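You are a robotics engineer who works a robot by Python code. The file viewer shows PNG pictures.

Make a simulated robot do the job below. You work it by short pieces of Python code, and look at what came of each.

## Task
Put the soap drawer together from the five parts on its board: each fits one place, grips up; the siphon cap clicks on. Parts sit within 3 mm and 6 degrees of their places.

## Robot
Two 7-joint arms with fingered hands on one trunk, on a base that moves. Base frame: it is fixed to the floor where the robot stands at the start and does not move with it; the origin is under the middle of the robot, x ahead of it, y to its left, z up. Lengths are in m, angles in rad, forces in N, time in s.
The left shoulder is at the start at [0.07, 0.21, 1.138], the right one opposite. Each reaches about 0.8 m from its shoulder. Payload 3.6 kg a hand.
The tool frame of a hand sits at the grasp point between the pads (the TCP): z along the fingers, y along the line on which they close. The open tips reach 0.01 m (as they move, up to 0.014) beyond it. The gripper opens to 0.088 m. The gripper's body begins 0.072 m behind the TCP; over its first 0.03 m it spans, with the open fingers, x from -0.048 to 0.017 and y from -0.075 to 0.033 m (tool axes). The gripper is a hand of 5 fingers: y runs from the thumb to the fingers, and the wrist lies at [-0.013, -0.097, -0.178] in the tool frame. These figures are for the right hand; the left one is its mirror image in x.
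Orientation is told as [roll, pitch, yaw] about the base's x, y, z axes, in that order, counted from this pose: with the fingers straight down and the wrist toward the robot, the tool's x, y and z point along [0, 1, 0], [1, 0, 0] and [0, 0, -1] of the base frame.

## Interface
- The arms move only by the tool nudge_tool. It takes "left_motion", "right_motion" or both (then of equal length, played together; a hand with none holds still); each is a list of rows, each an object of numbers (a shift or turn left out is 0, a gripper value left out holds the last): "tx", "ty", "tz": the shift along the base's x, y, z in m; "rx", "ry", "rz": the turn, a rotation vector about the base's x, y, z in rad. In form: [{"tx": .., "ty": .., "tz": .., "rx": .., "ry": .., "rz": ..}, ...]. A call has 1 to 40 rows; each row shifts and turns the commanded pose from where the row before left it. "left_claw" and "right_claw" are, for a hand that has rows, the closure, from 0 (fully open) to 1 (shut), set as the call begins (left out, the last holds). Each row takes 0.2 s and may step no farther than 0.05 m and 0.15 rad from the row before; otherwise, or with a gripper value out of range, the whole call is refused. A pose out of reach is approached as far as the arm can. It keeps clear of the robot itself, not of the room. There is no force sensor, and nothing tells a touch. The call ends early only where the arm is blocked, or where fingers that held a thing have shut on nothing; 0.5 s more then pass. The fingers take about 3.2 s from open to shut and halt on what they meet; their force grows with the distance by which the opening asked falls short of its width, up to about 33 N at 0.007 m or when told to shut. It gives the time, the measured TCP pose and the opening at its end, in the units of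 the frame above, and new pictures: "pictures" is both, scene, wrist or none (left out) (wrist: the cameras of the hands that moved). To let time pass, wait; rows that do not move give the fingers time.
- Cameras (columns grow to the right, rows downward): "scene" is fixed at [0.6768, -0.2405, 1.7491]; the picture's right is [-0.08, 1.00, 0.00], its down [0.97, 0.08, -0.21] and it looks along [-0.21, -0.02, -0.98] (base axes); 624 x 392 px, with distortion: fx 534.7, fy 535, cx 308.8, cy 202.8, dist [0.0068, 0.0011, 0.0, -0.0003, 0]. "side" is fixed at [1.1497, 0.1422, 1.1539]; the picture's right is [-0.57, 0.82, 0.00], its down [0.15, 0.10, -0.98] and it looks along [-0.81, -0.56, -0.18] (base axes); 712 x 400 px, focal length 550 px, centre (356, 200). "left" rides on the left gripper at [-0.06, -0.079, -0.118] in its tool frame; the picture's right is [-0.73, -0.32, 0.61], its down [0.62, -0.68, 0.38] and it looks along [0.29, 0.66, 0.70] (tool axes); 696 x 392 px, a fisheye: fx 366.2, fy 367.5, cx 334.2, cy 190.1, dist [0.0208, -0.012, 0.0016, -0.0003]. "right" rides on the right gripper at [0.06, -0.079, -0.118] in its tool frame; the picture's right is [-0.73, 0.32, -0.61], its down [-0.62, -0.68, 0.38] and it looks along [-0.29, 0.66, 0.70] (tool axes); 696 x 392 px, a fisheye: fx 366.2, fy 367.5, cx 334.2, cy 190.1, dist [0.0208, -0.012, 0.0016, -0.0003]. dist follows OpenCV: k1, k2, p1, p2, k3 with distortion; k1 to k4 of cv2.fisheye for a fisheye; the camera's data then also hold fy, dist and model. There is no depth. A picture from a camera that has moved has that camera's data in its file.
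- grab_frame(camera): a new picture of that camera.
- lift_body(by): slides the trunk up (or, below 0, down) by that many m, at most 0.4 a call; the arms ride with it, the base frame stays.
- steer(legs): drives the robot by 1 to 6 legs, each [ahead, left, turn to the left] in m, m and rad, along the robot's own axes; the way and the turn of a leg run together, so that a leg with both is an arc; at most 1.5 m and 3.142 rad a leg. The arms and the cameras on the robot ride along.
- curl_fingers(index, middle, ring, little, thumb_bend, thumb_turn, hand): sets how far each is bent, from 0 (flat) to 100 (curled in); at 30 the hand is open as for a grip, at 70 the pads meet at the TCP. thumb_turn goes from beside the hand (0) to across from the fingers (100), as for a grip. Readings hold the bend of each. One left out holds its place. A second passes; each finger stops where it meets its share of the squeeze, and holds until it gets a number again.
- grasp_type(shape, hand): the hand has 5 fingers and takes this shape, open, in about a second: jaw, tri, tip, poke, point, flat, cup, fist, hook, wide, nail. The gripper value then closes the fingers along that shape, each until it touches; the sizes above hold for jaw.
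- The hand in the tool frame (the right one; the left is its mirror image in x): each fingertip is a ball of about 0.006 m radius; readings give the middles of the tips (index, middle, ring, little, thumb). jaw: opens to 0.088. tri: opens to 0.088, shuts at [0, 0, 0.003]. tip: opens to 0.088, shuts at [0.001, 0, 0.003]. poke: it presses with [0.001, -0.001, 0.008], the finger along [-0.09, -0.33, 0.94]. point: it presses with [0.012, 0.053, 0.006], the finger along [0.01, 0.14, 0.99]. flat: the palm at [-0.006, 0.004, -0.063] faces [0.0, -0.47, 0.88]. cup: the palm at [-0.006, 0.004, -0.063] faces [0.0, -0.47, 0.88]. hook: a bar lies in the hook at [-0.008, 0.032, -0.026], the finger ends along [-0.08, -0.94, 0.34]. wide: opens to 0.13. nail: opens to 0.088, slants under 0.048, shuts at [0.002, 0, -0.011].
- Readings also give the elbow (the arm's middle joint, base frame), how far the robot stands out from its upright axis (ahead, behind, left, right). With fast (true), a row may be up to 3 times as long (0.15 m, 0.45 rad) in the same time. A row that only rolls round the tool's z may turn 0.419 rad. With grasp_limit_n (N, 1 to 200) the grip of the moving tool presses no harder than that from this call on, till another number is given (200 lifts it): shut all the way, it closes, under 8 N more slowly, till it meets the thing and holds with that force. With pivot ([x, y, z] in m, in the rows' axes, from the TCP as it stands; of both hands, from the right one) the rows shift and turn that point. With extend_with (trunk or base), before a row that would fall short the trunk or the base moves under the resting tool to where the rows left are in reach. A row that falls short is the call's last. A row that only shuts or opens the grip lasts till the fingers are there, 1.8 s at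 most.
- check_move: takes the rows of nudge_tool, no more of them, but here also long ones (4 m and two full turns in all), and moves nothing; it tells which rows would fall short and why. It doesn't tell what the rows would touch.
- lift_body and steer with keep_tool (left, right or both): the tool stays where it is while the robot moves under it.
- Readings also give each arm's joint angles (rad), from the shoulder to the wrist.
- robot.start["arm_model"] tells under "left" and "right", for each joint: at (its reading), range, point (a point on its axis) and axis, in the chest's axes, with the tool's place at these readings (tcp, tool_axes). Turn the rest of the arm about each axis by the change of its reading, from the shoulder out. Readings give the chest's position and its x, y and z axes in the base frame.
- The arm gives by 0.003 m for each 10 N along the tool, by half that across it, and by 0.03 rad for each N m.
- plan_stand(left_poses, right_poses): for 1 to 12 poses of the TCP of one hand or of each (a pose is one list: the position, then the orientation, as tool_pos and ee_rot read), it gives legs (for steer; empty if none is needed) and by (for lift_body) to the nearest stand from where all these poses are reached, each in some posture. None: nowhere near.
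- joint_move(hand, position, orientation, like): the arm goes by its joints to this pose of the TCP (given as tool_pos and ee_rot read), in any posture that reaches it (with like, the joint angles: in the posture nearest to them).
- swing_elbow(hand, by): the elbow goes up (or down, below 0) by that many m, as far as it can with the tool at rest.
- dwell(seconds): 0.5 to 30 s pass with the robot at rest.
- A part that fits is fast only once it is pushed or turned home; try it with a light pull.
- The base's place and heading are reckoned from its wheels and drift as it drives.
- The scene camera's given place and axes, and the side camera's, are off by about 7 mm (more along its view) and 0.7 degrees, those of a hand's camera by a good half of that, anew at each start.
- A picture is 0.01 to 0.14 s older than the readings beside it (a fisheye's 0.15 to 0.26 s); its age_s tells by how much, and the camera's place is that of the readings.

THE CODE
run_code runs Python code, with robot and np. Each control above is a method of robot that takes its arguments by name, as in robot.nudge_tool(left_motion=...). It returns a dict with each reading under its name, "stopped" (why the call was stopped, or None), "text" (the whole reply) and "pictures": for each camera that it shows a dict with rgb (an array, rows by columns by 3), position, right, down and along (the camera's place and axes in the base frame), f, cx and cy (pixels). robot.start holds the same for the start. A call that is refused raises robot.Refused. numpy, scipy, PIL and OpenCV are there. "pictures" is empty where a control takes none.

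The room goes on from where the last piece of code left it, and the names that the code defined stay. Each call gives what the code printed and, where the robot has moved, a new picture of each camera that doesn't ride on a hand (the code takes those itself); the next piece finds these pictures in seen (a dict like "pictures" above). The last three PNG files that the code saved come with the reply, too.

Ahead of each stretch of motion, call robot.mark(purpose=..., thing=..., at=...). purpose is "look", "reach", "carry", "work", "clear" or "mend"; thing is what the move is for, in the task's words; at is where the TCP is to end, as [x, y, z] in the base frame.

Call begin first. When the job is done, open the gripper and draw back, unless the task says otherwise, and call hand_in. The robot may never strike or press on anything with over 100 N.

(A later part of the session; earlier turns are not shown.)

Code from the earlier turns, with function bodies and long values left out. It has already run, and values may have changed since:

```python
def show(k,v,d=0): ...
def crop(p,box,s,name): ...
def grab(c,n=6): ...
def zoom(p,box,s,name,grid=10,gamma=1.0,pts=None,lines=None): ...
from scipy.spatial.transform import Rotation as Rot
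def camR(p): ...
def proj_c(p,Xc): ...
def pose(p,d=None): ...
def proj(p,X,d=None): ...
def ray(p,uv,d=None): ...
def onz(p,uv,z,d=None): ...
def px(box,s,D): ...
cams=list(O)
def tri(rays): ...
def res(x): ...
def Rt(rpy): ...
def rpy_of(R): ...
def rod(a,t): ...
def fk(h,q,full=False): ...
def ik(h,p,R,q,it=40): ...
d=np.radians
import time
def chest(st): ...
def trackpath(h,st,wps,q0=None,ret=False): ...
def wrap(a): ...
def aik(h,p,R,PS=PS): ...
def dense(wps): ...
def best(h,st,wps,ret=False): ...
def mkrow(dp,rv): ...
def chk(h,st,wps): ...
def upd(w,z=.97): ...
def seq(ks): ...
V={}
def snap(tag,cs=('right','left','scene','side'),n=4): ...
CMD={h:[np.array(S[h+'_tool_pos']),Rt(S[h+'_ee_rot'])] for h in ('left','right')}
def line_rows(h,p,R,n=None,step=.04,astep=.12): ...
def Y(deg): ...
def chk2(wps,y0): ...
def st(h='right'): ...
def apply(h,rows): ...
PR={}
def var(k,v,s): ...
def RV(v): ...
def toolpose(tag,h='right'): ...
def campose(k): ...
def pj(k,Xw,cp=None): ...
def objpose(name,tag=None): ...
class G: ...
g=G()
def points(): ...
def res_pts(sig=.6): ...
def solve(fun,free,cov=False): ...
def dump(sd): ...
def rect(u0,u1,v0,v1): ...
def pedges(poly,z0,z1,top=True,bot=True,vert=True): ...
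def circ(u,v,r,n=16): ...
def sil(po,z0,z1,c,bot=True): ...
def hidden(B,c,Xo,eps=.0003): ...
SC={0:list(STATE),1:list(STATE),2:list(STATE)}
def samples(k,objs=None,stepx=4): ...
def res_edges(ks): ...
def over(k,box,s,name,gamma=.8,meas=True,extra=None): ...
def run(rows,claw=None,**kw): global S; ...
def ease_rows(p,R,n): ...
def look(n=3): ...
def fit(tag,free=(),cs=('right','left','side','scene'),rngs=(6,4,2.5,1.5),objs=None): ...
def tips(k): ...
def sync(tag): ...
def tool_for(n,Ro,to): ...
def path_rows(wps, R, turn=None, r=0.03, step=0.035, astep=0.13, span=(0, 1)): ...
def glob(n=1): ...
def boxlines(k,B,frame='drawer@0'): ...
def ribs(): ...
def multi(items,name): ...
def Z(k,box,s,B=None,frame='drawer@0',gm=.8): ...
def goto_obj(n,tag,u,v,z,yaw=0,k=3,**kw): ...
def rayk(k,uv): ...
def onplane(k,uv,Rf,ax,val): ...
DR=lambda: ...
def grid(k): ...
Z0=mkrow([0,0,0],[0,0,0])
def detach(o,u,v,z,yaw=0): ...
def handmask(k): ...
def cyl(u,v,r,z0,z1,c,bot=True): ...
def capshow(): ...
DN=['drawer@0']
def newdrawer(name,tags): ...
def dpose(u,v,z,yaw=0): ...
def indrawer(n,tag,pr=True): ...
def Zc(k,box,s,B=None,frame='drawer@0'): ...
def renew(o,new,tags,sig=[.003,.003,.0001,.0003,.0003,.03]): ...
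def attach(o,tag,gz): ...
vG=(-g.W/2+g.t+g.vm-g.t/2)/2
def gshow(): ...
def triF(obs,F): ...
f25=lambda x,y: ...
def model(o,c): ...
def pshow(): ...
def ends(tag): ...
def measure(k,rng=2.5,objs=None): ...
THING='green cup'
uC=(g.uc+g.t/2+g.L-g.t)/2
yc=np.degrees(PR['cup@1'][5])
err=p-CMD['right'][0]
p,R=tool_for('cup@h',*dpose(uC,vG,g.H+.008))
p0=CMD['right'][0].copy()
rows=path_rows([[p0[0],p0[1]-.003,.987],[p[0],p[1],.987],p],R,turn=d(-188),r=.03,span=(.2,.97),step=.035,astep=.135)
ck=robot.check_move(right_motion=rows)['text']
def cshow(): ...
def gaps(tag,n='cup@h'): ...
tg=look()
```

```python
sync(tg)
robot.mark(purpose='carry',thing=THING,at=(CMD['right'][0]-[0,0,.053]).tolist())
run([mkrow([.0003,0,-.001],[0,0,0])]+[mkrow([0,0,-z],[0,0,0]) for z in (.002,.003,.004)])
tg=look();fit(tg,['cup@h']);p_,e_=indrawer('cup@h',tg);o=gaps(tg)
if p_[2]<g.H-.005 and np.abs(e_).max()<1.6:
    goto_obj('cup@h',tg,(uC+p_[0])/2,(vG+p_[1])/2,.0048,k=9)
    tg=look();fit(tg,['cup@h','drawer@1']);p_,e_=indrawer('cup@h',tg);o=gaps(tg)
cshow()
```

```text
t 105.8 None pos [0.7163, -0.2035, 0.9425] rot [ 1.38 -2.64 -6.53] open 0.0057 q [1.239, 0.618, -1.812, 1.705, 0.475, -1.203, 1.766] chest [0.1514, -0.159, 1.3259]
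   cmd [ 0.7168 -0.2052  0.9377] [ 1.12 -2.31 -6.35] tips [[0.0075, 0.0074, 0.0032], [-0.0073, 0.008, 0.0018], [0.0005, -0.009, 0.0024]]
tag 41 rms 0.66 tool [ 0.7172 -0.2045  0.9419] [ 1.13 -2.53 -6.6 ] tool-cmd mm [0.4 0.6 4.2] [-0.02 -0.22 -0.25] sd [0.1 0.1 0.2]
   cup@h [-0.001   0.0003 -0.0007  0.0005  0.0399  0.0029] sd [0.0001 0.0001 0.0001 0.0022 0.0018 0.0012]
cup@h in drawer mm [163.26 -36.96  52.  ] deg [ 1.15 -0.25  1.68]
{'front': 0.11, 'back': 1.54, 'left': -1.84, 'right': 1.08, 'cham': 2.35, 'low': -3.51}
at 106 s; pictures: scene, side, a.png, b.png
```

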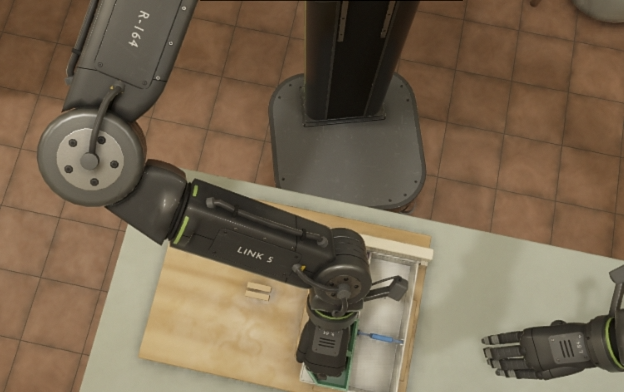

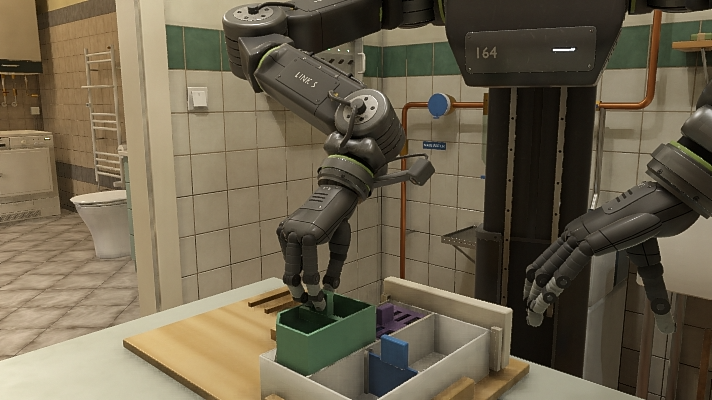

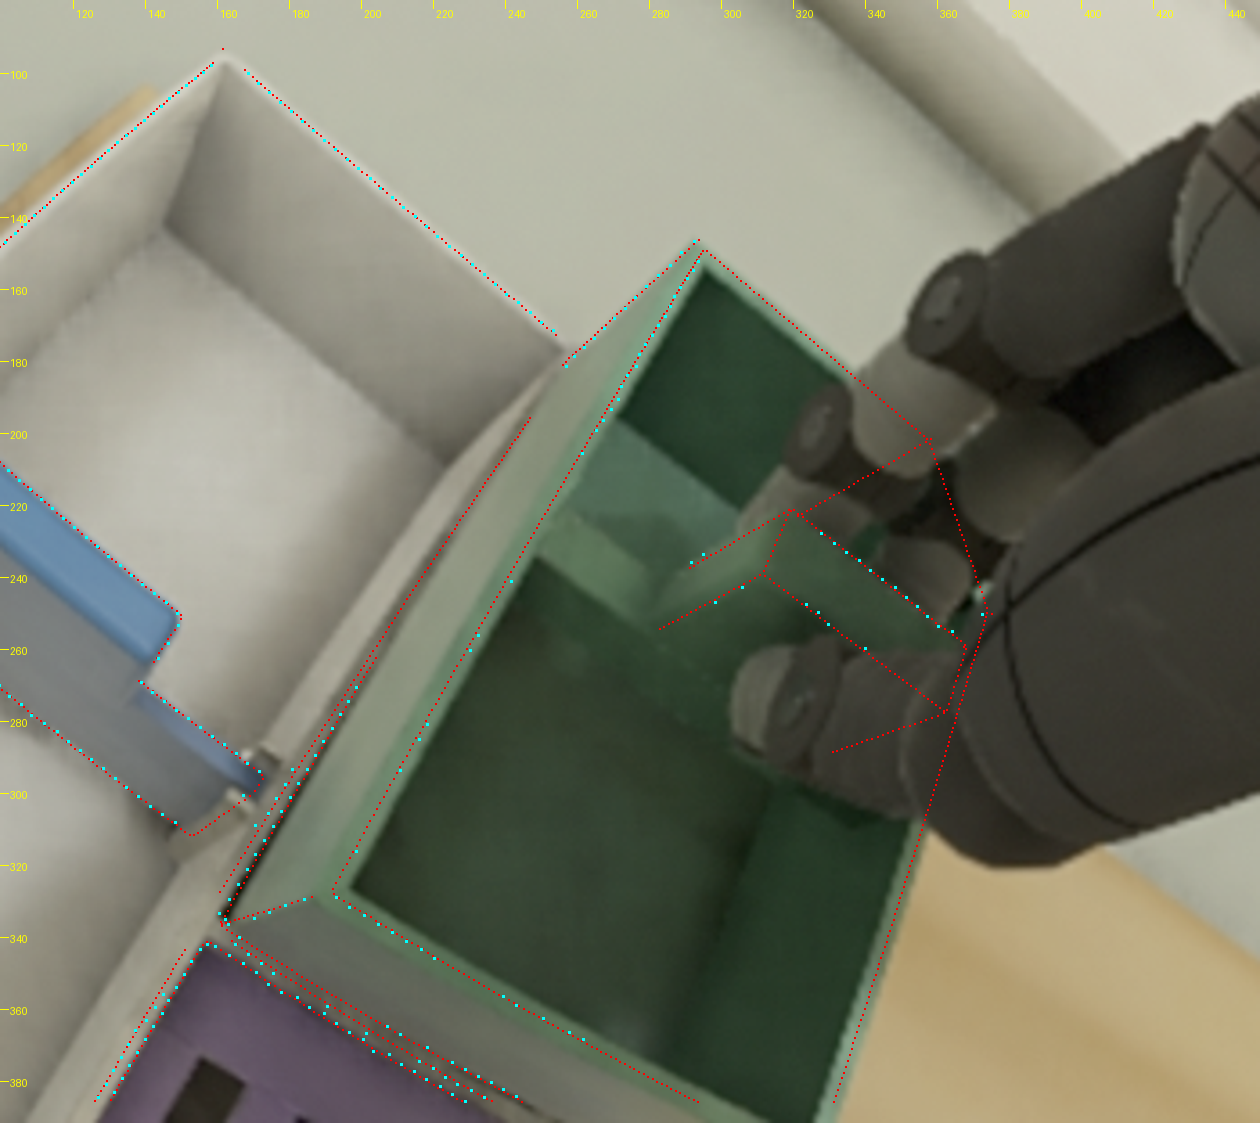

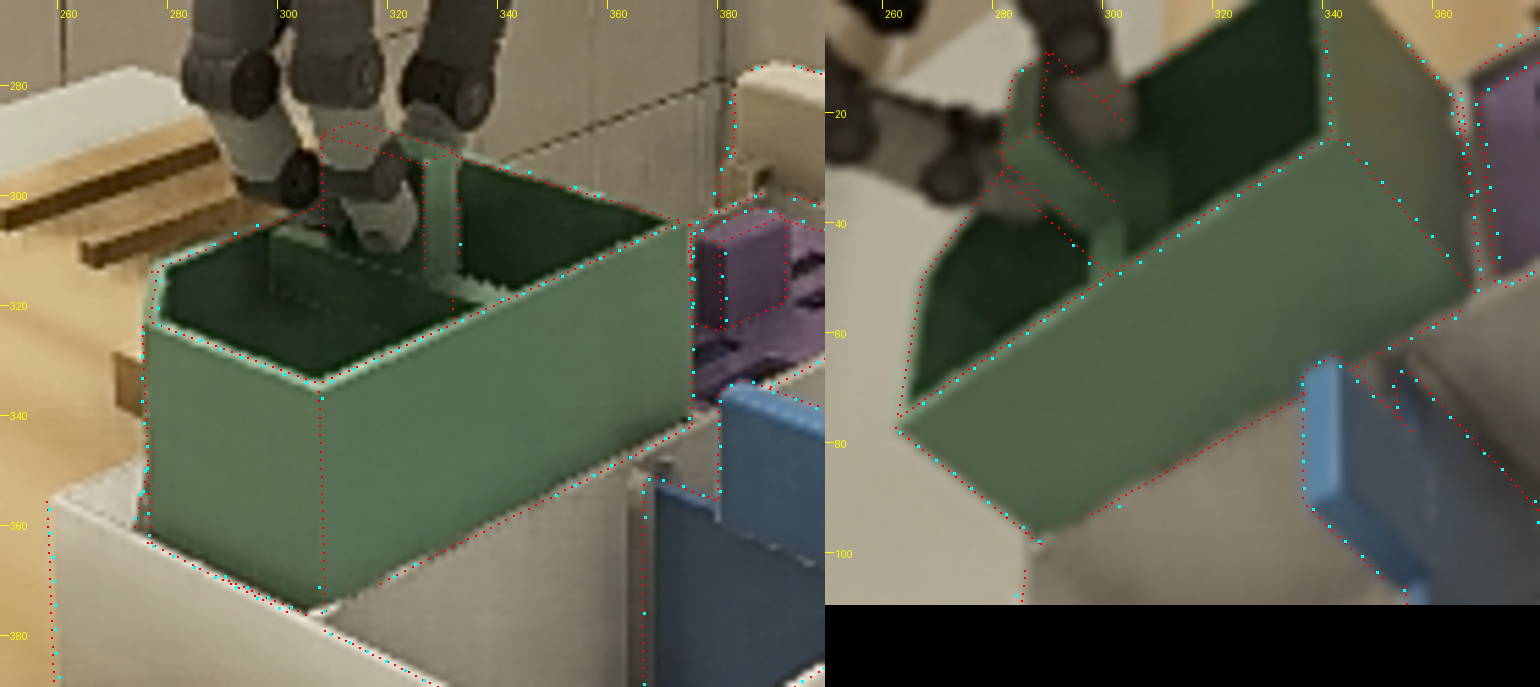

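```python
PR['cup@h'][3]=-.008
p,R=tool_for('cup@h',*dpose(uC-.0002,vG-.0002,g.H+.0015));print((p-CMD['right'][0])*1e3)
dp=p-CMD['right'][0];rv=Rot.from_matrix(R@CMD['right'][1].T).as_rotvec()
robot.mark(purpose='mend',thing=THING,at=p.tolist())
run([mkrow(dp*[0,0,.5],rv*0),mkrow(dp*[.2,.2,.5],rv*.2),mkrow(dp*[.8,.8,0],rv*.8)])
tg=look();fit(tg,['cup@h','drawer@1']);p_,e_=indrawer('cup@h',tg);o=gaps(tg);cshow()
```

```text
[0.7944 0.0611 8.3001]
t 107.0 None pos [0.7184, -0.2061, 0.9495] rot [ 0.8  -2.35 -8.54] open 0.0057 q [1.246, 0.611, -1.798, 1.707, 0.494, -1.246, 1.773] chest [0.1537, -0.1591, 1.3265]
   cmd [ 0.7176 -0.2051  0.946 ] [ 0.46 -2.29 -8.25] tips [[0.0075, 0.0074, 0.0032], [-0.0073, 0.008, 0.0018], [0.0005, -0.009, 0.0024]]
tag 42 rms 0.68 tool [ 0.7177 -0.2048  0.9471] [ 0.65 -2.46 -8.48] tool-cmd mm [0.1 0.3 1. ] [ 0.17 -0.2  -0.23] sd [0.1 0.1 0.2]
   cup@h [-0.0008  0.0004 -0.0011  0.0012  0.0382  0.0215] sd [0.0001 0.0001 0.0001 0.0019 0.0016 0.0011]
   drawer@1 [ 0.5603 -0.1434  0.     -0.     -0.0001 -0.1412] sd [0.0001 0.0002 0.0001 0.0003 0.0003 0.0011]
cup@h in drawer mm [164.04 -37.59  56.84] deg [ 0.67 -0.28  0.87]
{'front': 1.34, 'back': 0.93, 'left': -0.5, 'right': 1.17, 'cham': 1.35, 'low': 1.57}
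at 107 s; pictures: scene, side, a.png, b.png
```

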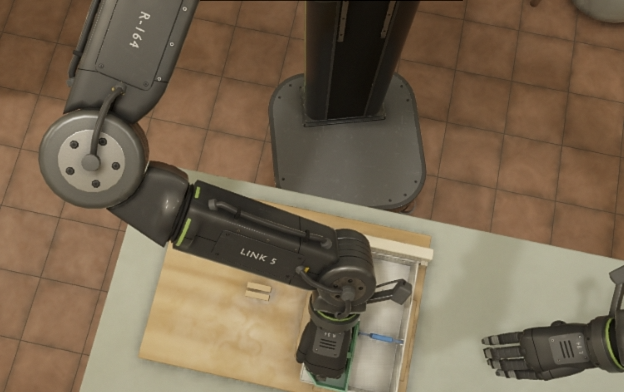

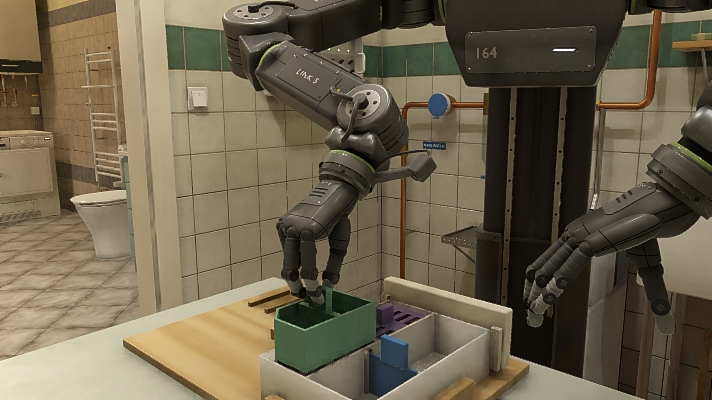

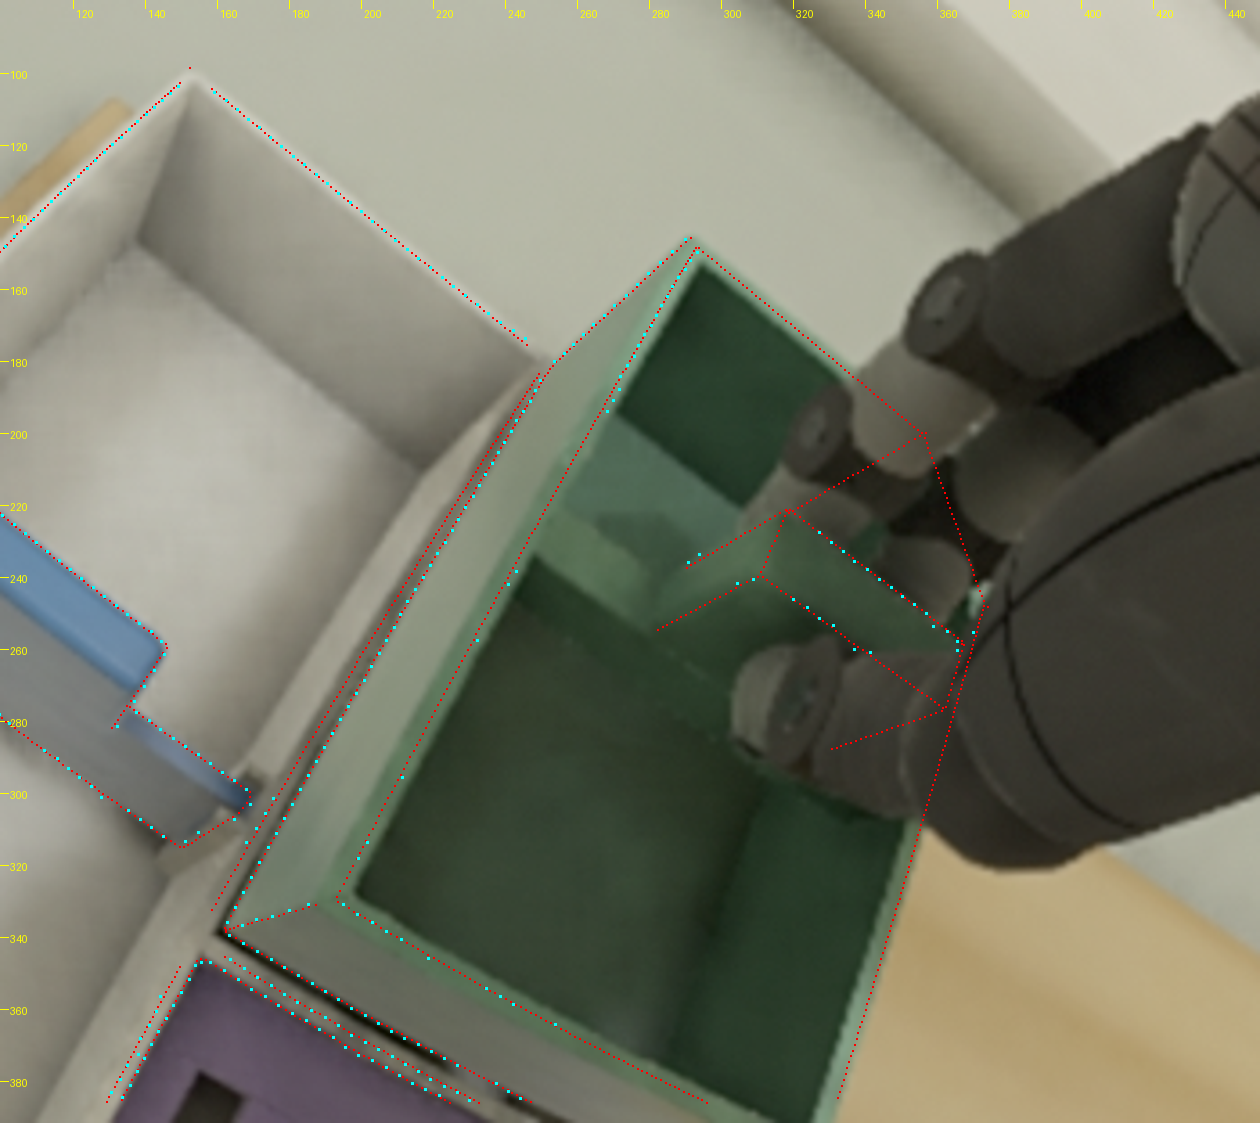

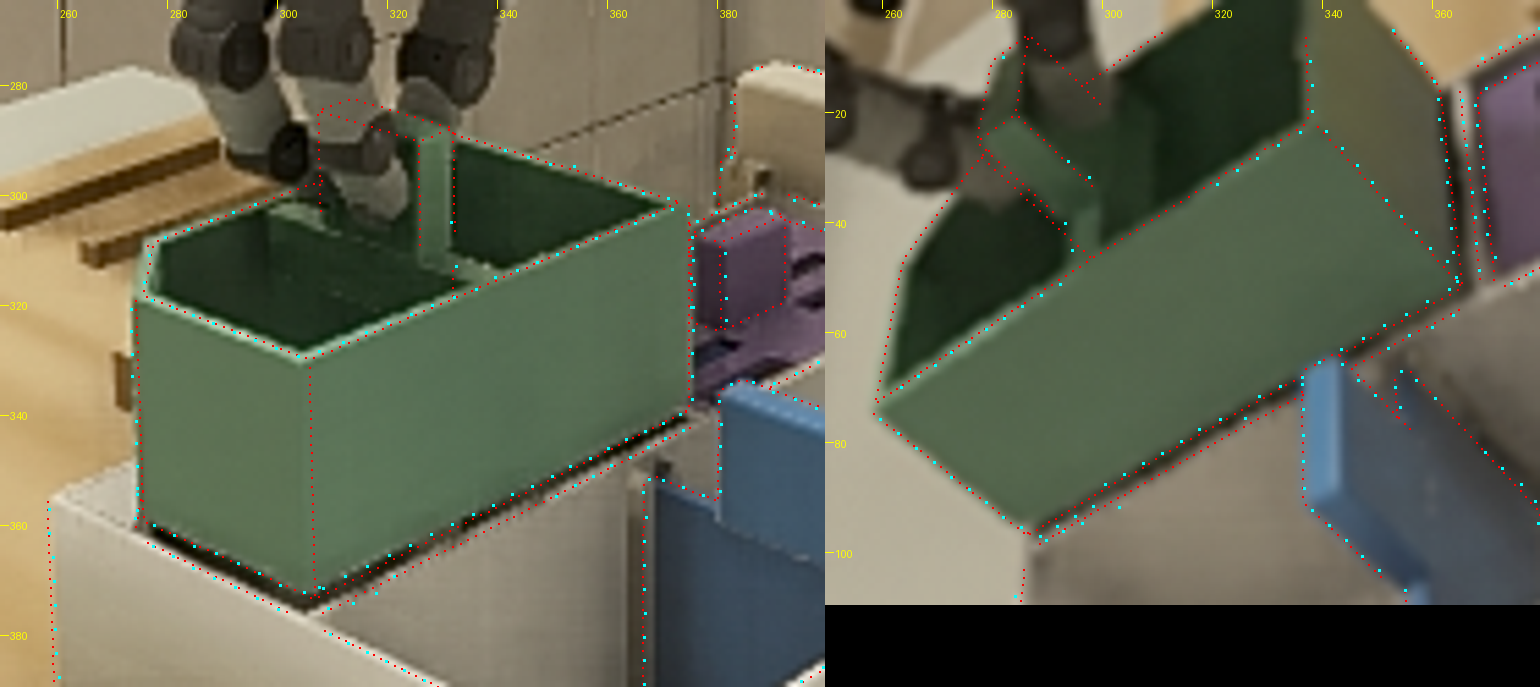

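```python
_model3=model
def model(o,c):
    B,E=_model3(o,c)
    if o=='cup':
        a,b,cc=g.cl/2,g.cw/2,g.cc;po=[(a,b),(-a,b),(-a,-b),(a-cc,-b),(a,-b+cc)];tab=rect(-g.ctt/2,g.ctt/2,-g.ctl/2,g.ctl/2)
        E=np.array(sil(po,0,g.chh,c)+[tuple(e) for e in E if e[6]>0]+sil(tab,g.chh+.002,g.ctz,c,False))
    return B,E
for t_ in (39,40,42):
    PR['cup@h']=np.array([-.0005,.0007,-.0012,-.018,.038,-.028 if t_<42 else .018])
    fit(t_,['cup@h'],rngs=(4,3,2,1.5));indrawer('cup@h',t_);gaps(t_)
cshow()
```

```text
tag 39 rms 0.61 tool [ 0.7171 -0.2057  0.9545] [-0.02 -0.57 -4.42] tool-cmd mm [-0.1 -0.3  1.4] [-0.26  0.36 -0.12] sd [0.1 0.1 0.1]
   cup@h [-0.0004  0.0006 -0.0014 -0.0169  0.0375 -0.0293] sd [0.0001 0.0001 0.0001 0.0022 0.0014 0.0014]
cup@h in drawer mm [162.05 -40.11  64.02] deg [-0.97  1.58  1.97]
{'front': -1.25, 'back': 2.71, 'left': 1.05, 'right': -2.32, 'cham': 0.99, 'low': 7.41}
tag 40 rms 0.65 tool [ 0.7164 -0.2051  0.9479] [ 1.11 -2.34 -6.37] tool-cmd mm [-0.5  0.5 -0.1] [-0.19 -0.11  0.19] sd [0.1 0.1 0.1]
   cup@h [-0.0004  0.0001 -0.0015 -0.0076  0.0385 -0.0296] sd [0.0001 0.0001 0.0001 0.002  0.0014 0.0013]
cup@h in drawer mm [163.   -38.33  57.28] deg [ 0.75 -0.1   0.06]
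{'front': 0.76, 'back': 2.14, 'left': 0.97, 'right': 1.16, 'cham': 1.56, 'low': 2.13}
tag 42 rms 0.72 tool [ 0.7176 -0.2049  0.9469] [ 0.74 -2.5  -8.51] tool-cmd mm [0.1 0.2 0.8] [ 0.24 -0.24 -0.25] sd [0.1 0.1 0.1]
   cup@h [-0.0008  0.0003 -0.0014  0.0067  0.0348  0.0204] sd [0.0001 0.0001 0.0001 0.0021 0.0014 0.0014]
cup@h in drawer mm [164.21 -37.45  56.35] deg [ 1.07 -0.52  0.79]
{'front': 1.56, 'back': 0.77, 'left': -0.56, 'right': 1.39, 'cham': 1.32, 'low': 0.65}
at 107 s; pictures: a.png, b.png
```

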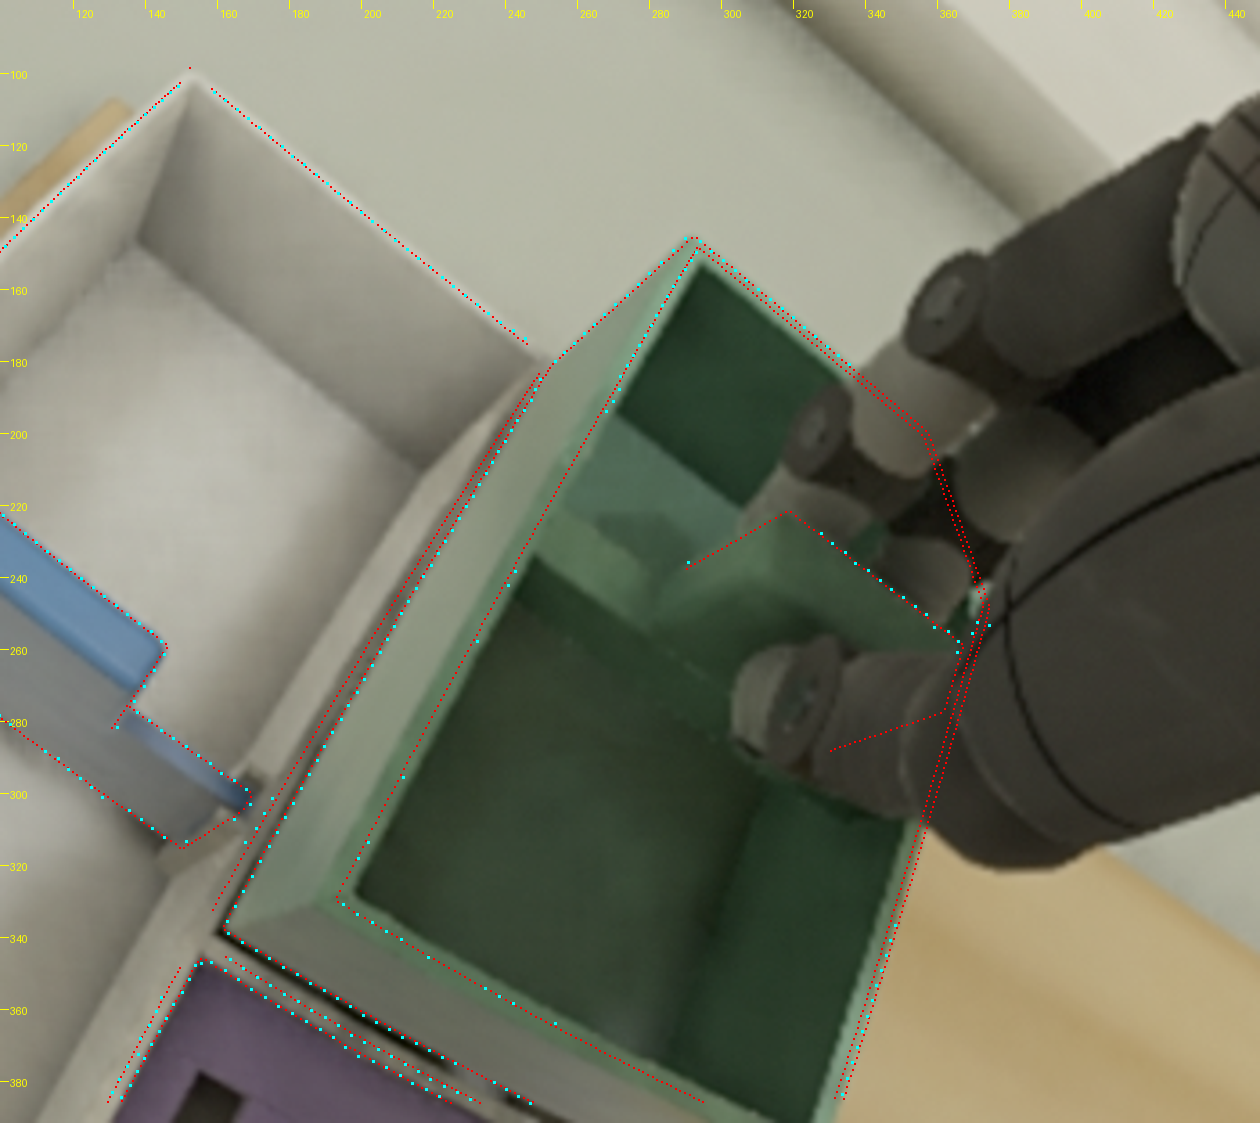

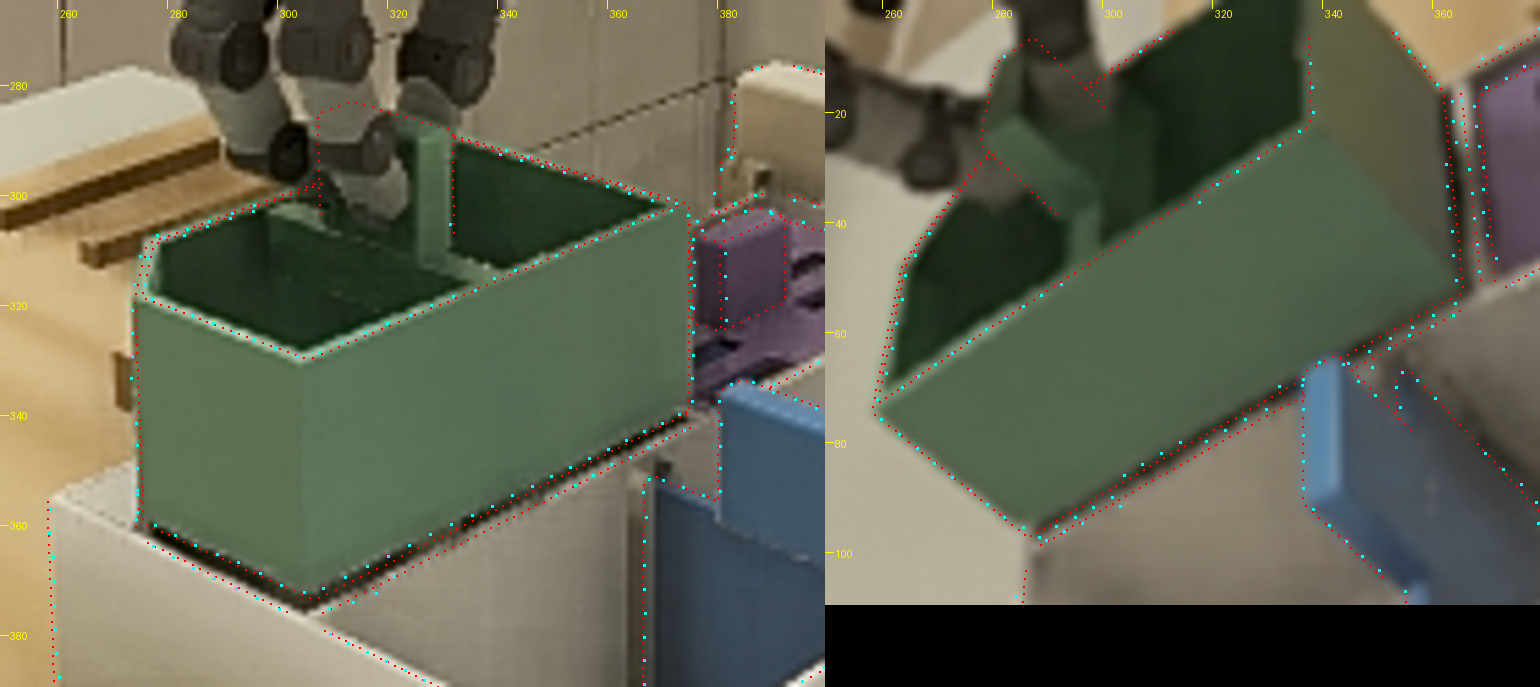

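```python
time.sleep(.4)
tg=look();fit(tg,['cup@h'],rngs=(6,4,3,2,1.5));indrawer('cup@h',tg);gaps(tg)
for c in cams: print(c,V[tg,c]['age_s'],np.abs(V[tg,c]['rgb'].astype(int)-V[tg-1,c]['rgb']).mean())
cshow()
```

```text
tag 43 rms 0.71 tool [ 0.7177 -0.2049  0.9469] [ 0.74 -2.49 -8.5 ] tool-cmd mm [0.1 0.2 0.8] [ 0.25 -0.24 -0.24] sd [0.1 0.1 0.1]
   cup@h [-0.0008  0.0003 -0.0014  0.0069  0.0352  0.0205] sd [0.0001 0.0001 0.0001 0.0021 0.0014 0.0014]
cup@h in drawer mm [164.24 -37.42  56.32] deg [ 1.08 -0.48  0.8 ]
{'front': 1.58, 'back': 0.74, 'left': -0.6, 'right': 1.41, 'cham': 1.32, 'low': 0.63}
scene 0.047 0.5068558673469388
side 0.047 0.5007104400749064
left 0.188 0.7775737450152475
right 0.174 3.822710190397998
at 107 s; pictures: a.png, b.png
```

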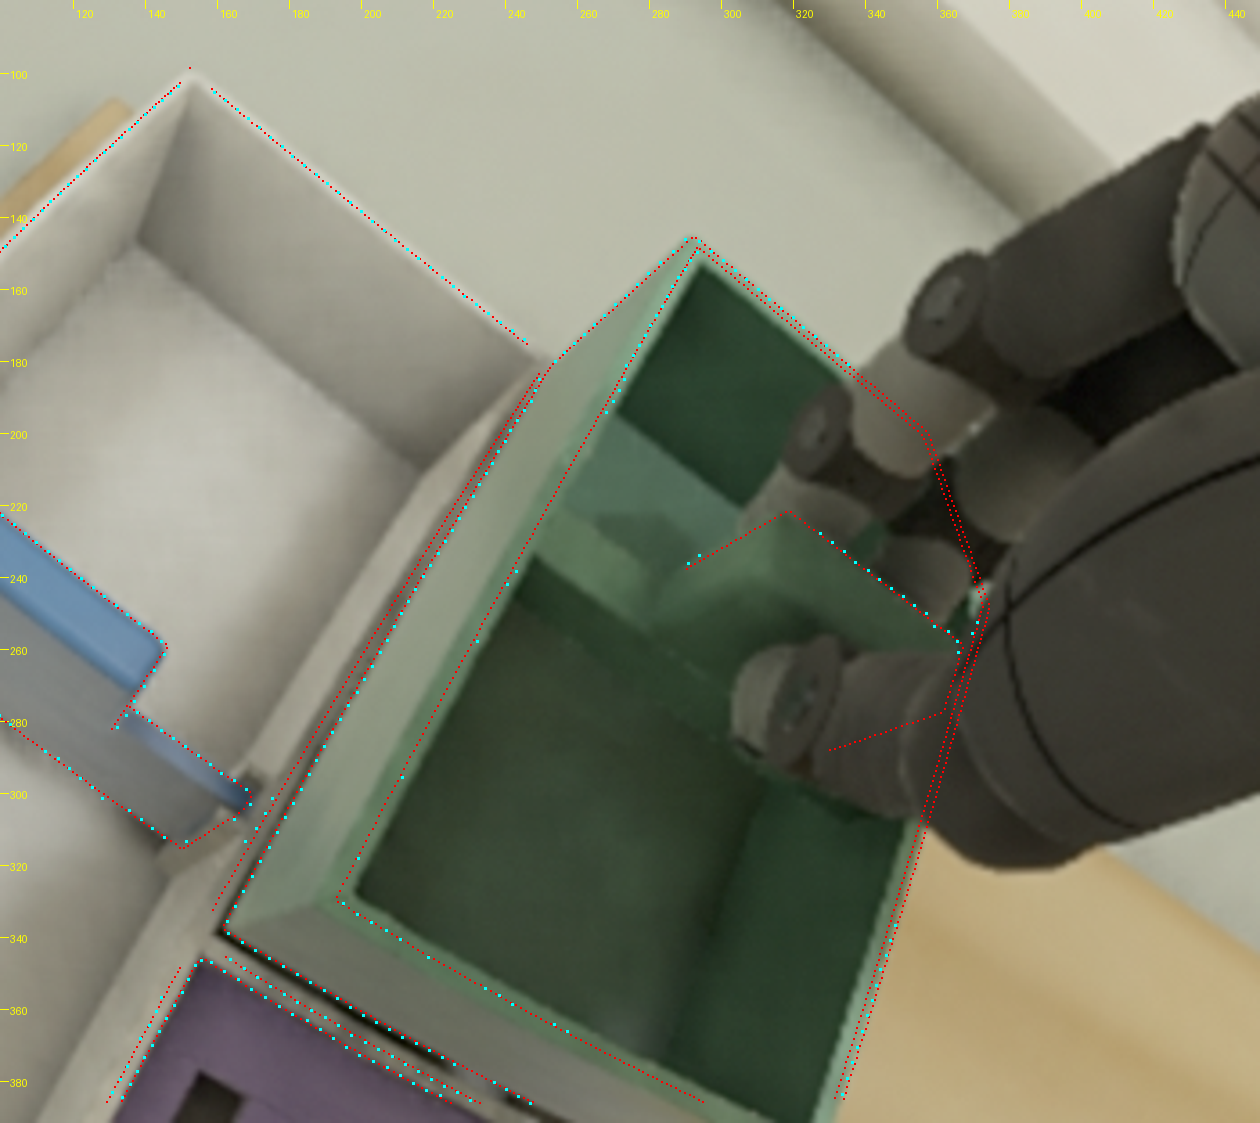

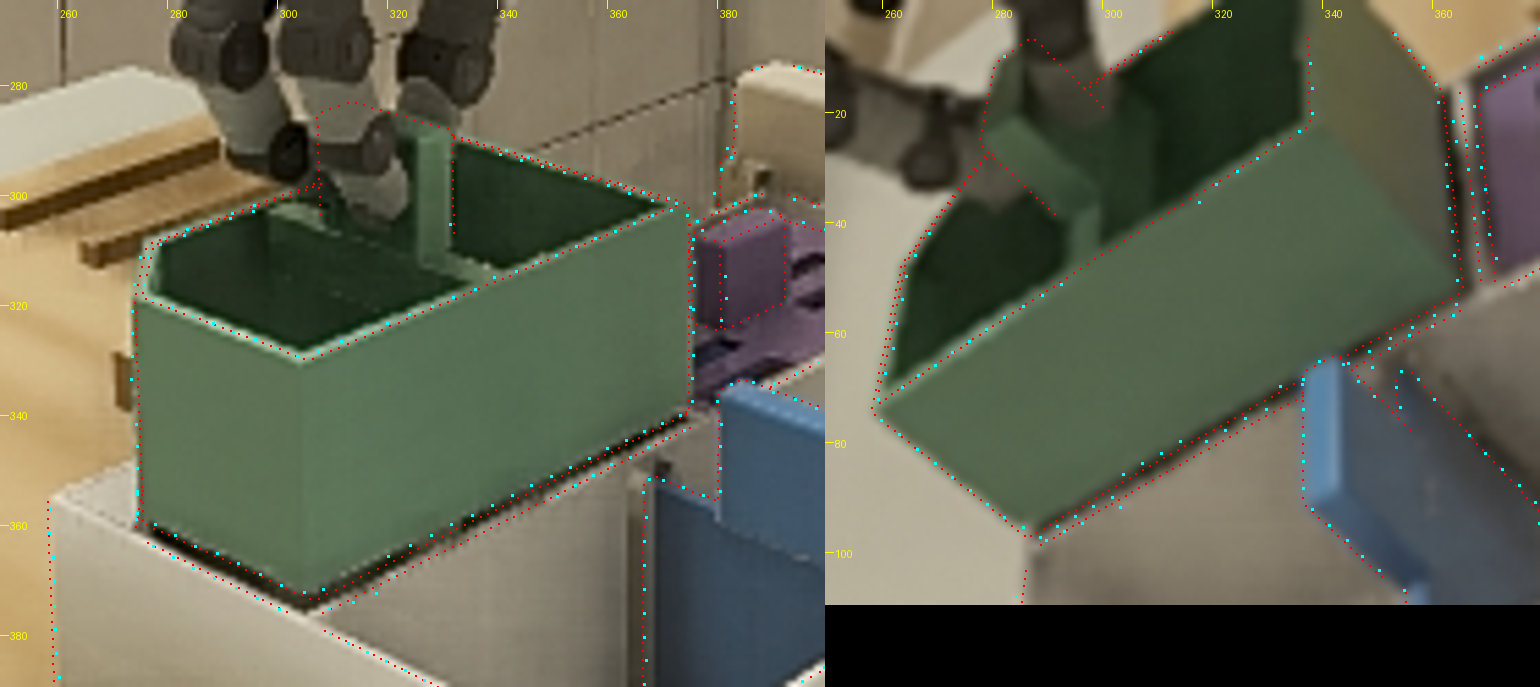

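```python
S=robot.dwell(seconds=.5);print([S['right_fingertips'][i] for i in (0,1,4)])
tg=look();fit(tg,['cup@h'],rngs=(6,4,3,2,1.5));indrawer('cup@h',tg);gaps(tg)
for cs in [('right',),('right','left')]:
    sv={k:v.copy() for k,v in PR.items()};fit(tg,['cup@h'],cs=cs,rngs=(2,1.5));indrawer('cup@h',tg);PR.update(sv)
cshow()
```

```text
[[0.0075, 0.0074, 0.0032], [-0.0073, 0.008, 0.0018], [0.0005, -0.009, 0.0024]]
tag 44 rms 0.65 tool [ 0.7182 -0.2051  0.9469] [ 0.6  -2.57 -8.66] tool-cmd mm [ 0.6 -0.   0.9] [ 0.09 -0.29 -0.41] sd [0.1 0.1 0.1]
   cup@h [-0.0009  0.0008 -0.0012  0.0024  0.0333  0.0042] sd [0.0001 0.0001 0.0001 0.0021 0.0013 0.0015]
cup@h in drawer mm [164.84 -37.38  56.55] deg [ 0.72 -0.66 -0.31]
{'front': 2.47, 'back': 0.15, 'left': -0.2, 'right': 1.98, 'cham': 0.78, 'low': 0.91}
tag 44 rms 0.56 tool [ 0.7182 -0.2052  0.947 ] [ 0.6  -2.51 -8.65] tool-cmd mm [ 0.7 -0.1  0.9] [ 0.1  -0.24 -0.39] sd [0.1 0.1 0.2]
   cup@h [-0.0008  0.0006 -0.0015  0.0045  0.0331  0.0077] sd [0.0001 0.0001 0.0001 0.0026 0.0017 0.0016]
cup@h in drawer mm [165.04 -37.52  56.38] deg [ 0.83 -0.61 -0.09]
tag 44 rms 0.65 tool [ 0.7183 -0.2053  0.9466] [ 0.72 -2.49 -8.65] tool-cmd mm [ 0.7 -0.2  0.6] [ 0.23 -0.23 -0.4 ] sd [0.1 0.1 0.1]
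   cup@h [-0.0007  0.0005 -0.0016  0.006   0.0351  0.007 ] sd [0.0001 0.0001 0.0001 0.0023 0.0016 0.0015]
cup@h in drawer mm [165.08 -37.5   55.86] deg [ 1.05 -0.48 -0.13]
at 108 s; pictures: scene, side, a.png, b.png
```

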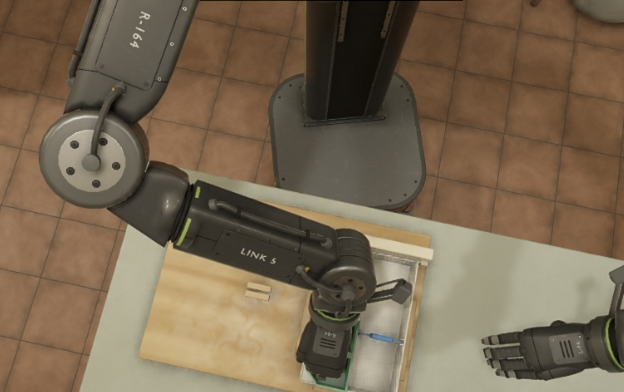

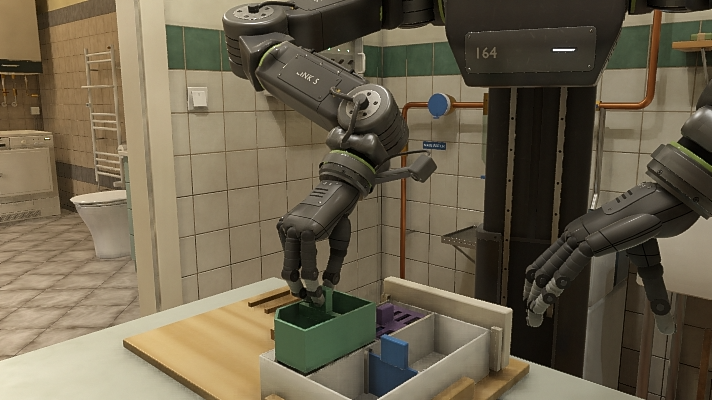

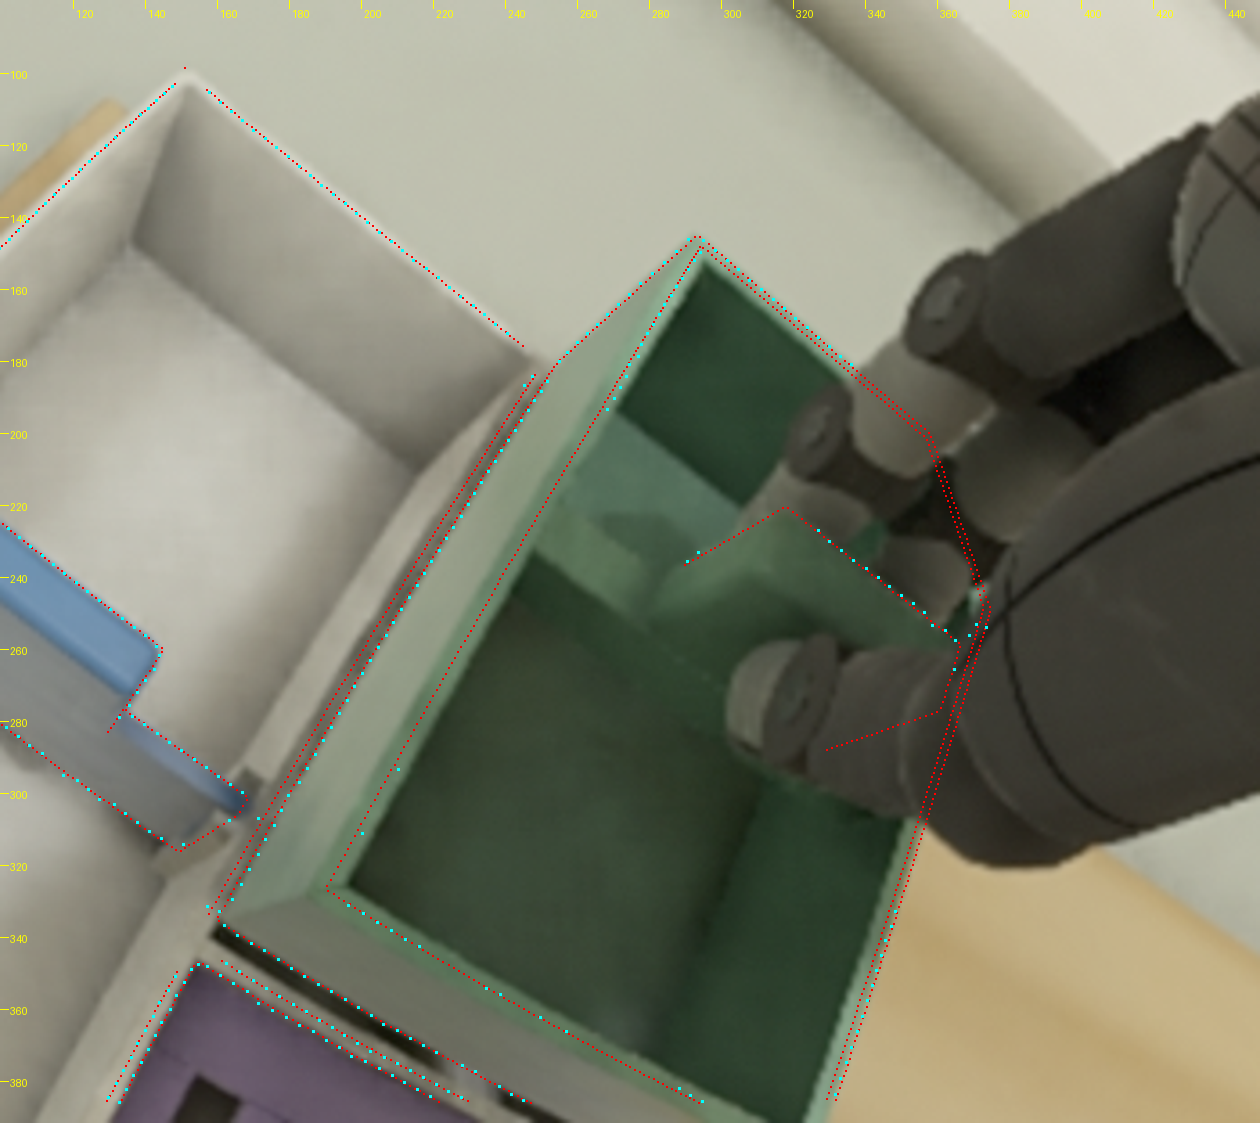

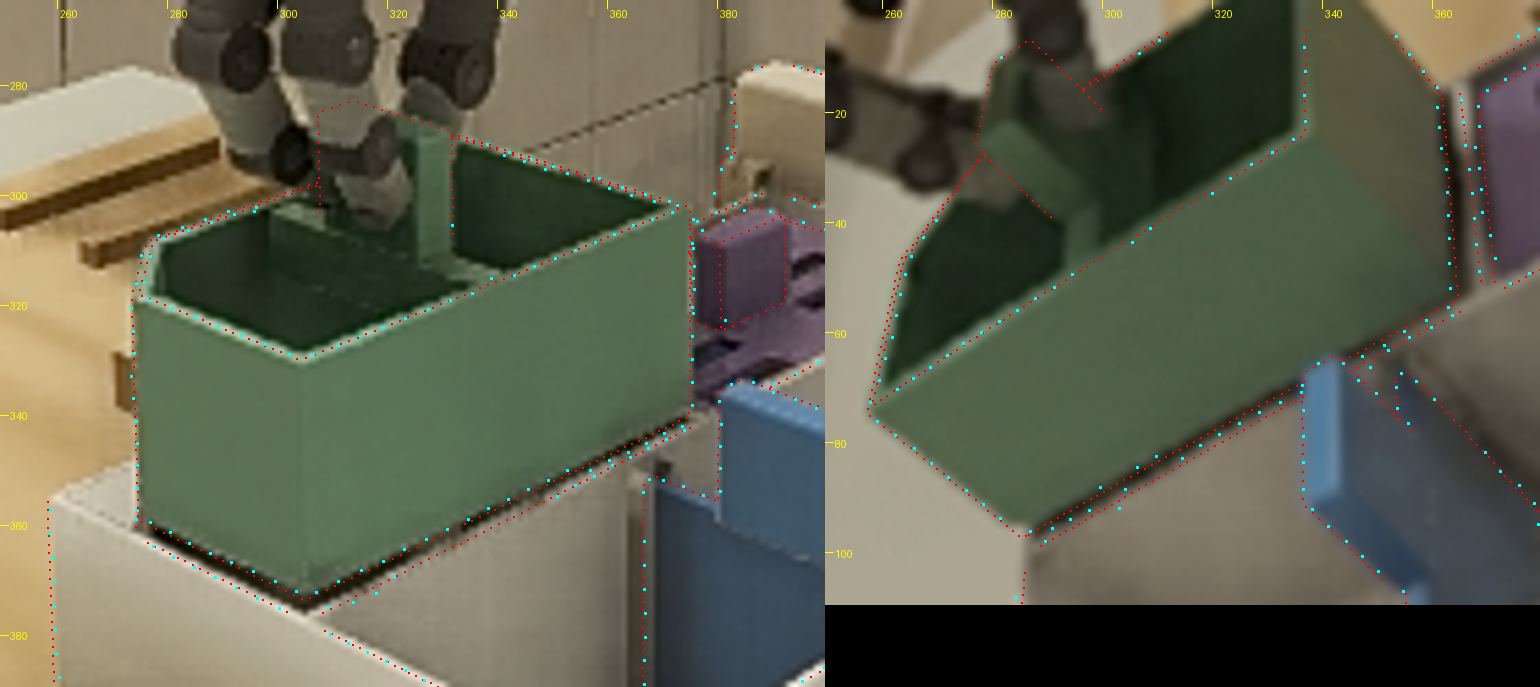

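```python
sync(tg);dp=objpose(DN[0])[0]@[-.0011,-.001,0]
robot.mark(purpose='carry',thing=THING,at=(CMD['right'][0]+dp-[0,0,.006]).tolist())
run([mkrow(dp,[0,0,0]),Z0])
tg=look();fit(tg,['cup@h']);p_,e_=indrawer('cup@h',tg);o=gaps(tg)
if min(o[k] for k in('front','back','left','right','cham'))>.35:
    run([mkrow([0,0,-z],[0,0,0]) for z in (.0015,.0025,.002)])
    tg=look();fit(tg,['cup@h']);p_,e_=indrawer('cup@h',tg);o=gaps(tg)
cshow()
```

```text
t 108.1 None pos [0.7171, -0.2056, 0.9487] rot [ 0.86 -2.35 -8.59] open 0.0057 q [1.243, 0.613, -1.799, 1.712, 0.49, -1.25, 1.777] chest [0.1536, -0.1592, 1.3265]
   cmd [ 0.7169 -0.206   0.9469] [ 0.6  -2.57 -8.66] tips [[0.0075, 0.0074, 0.0032], [-0.0073, 0.008, 0.0018], [0.0005, -0.009, 0.0024]]
tag 45 rms 0.67 tool [ 0.7175 -0.205   0.9462] [ 0.67 -2.51 -8.66] tool-cmd mm [ 0.6  0.9 -0.7] [0.08 0.05 0.01] sd [0.1 0.1 0.1]
   cup@h [-0.001   0.0007 -0.0012  0.0047  0.0329  0.0049] sd [0.0001 0.0001 0.0001 0.0022 0.0014 0.0015]
cup@h in drawer mm [164.14 -37.26  55.81] deg [ 0.93 -0.62 -0.26]
{'front': 1.79, 'back': 0.88, 'left': -0.28, 'right': 2.13, 'cham': 1.39, 'low': 0.09}
at 108 s; pictures: scene, side, a.png, b.png
```

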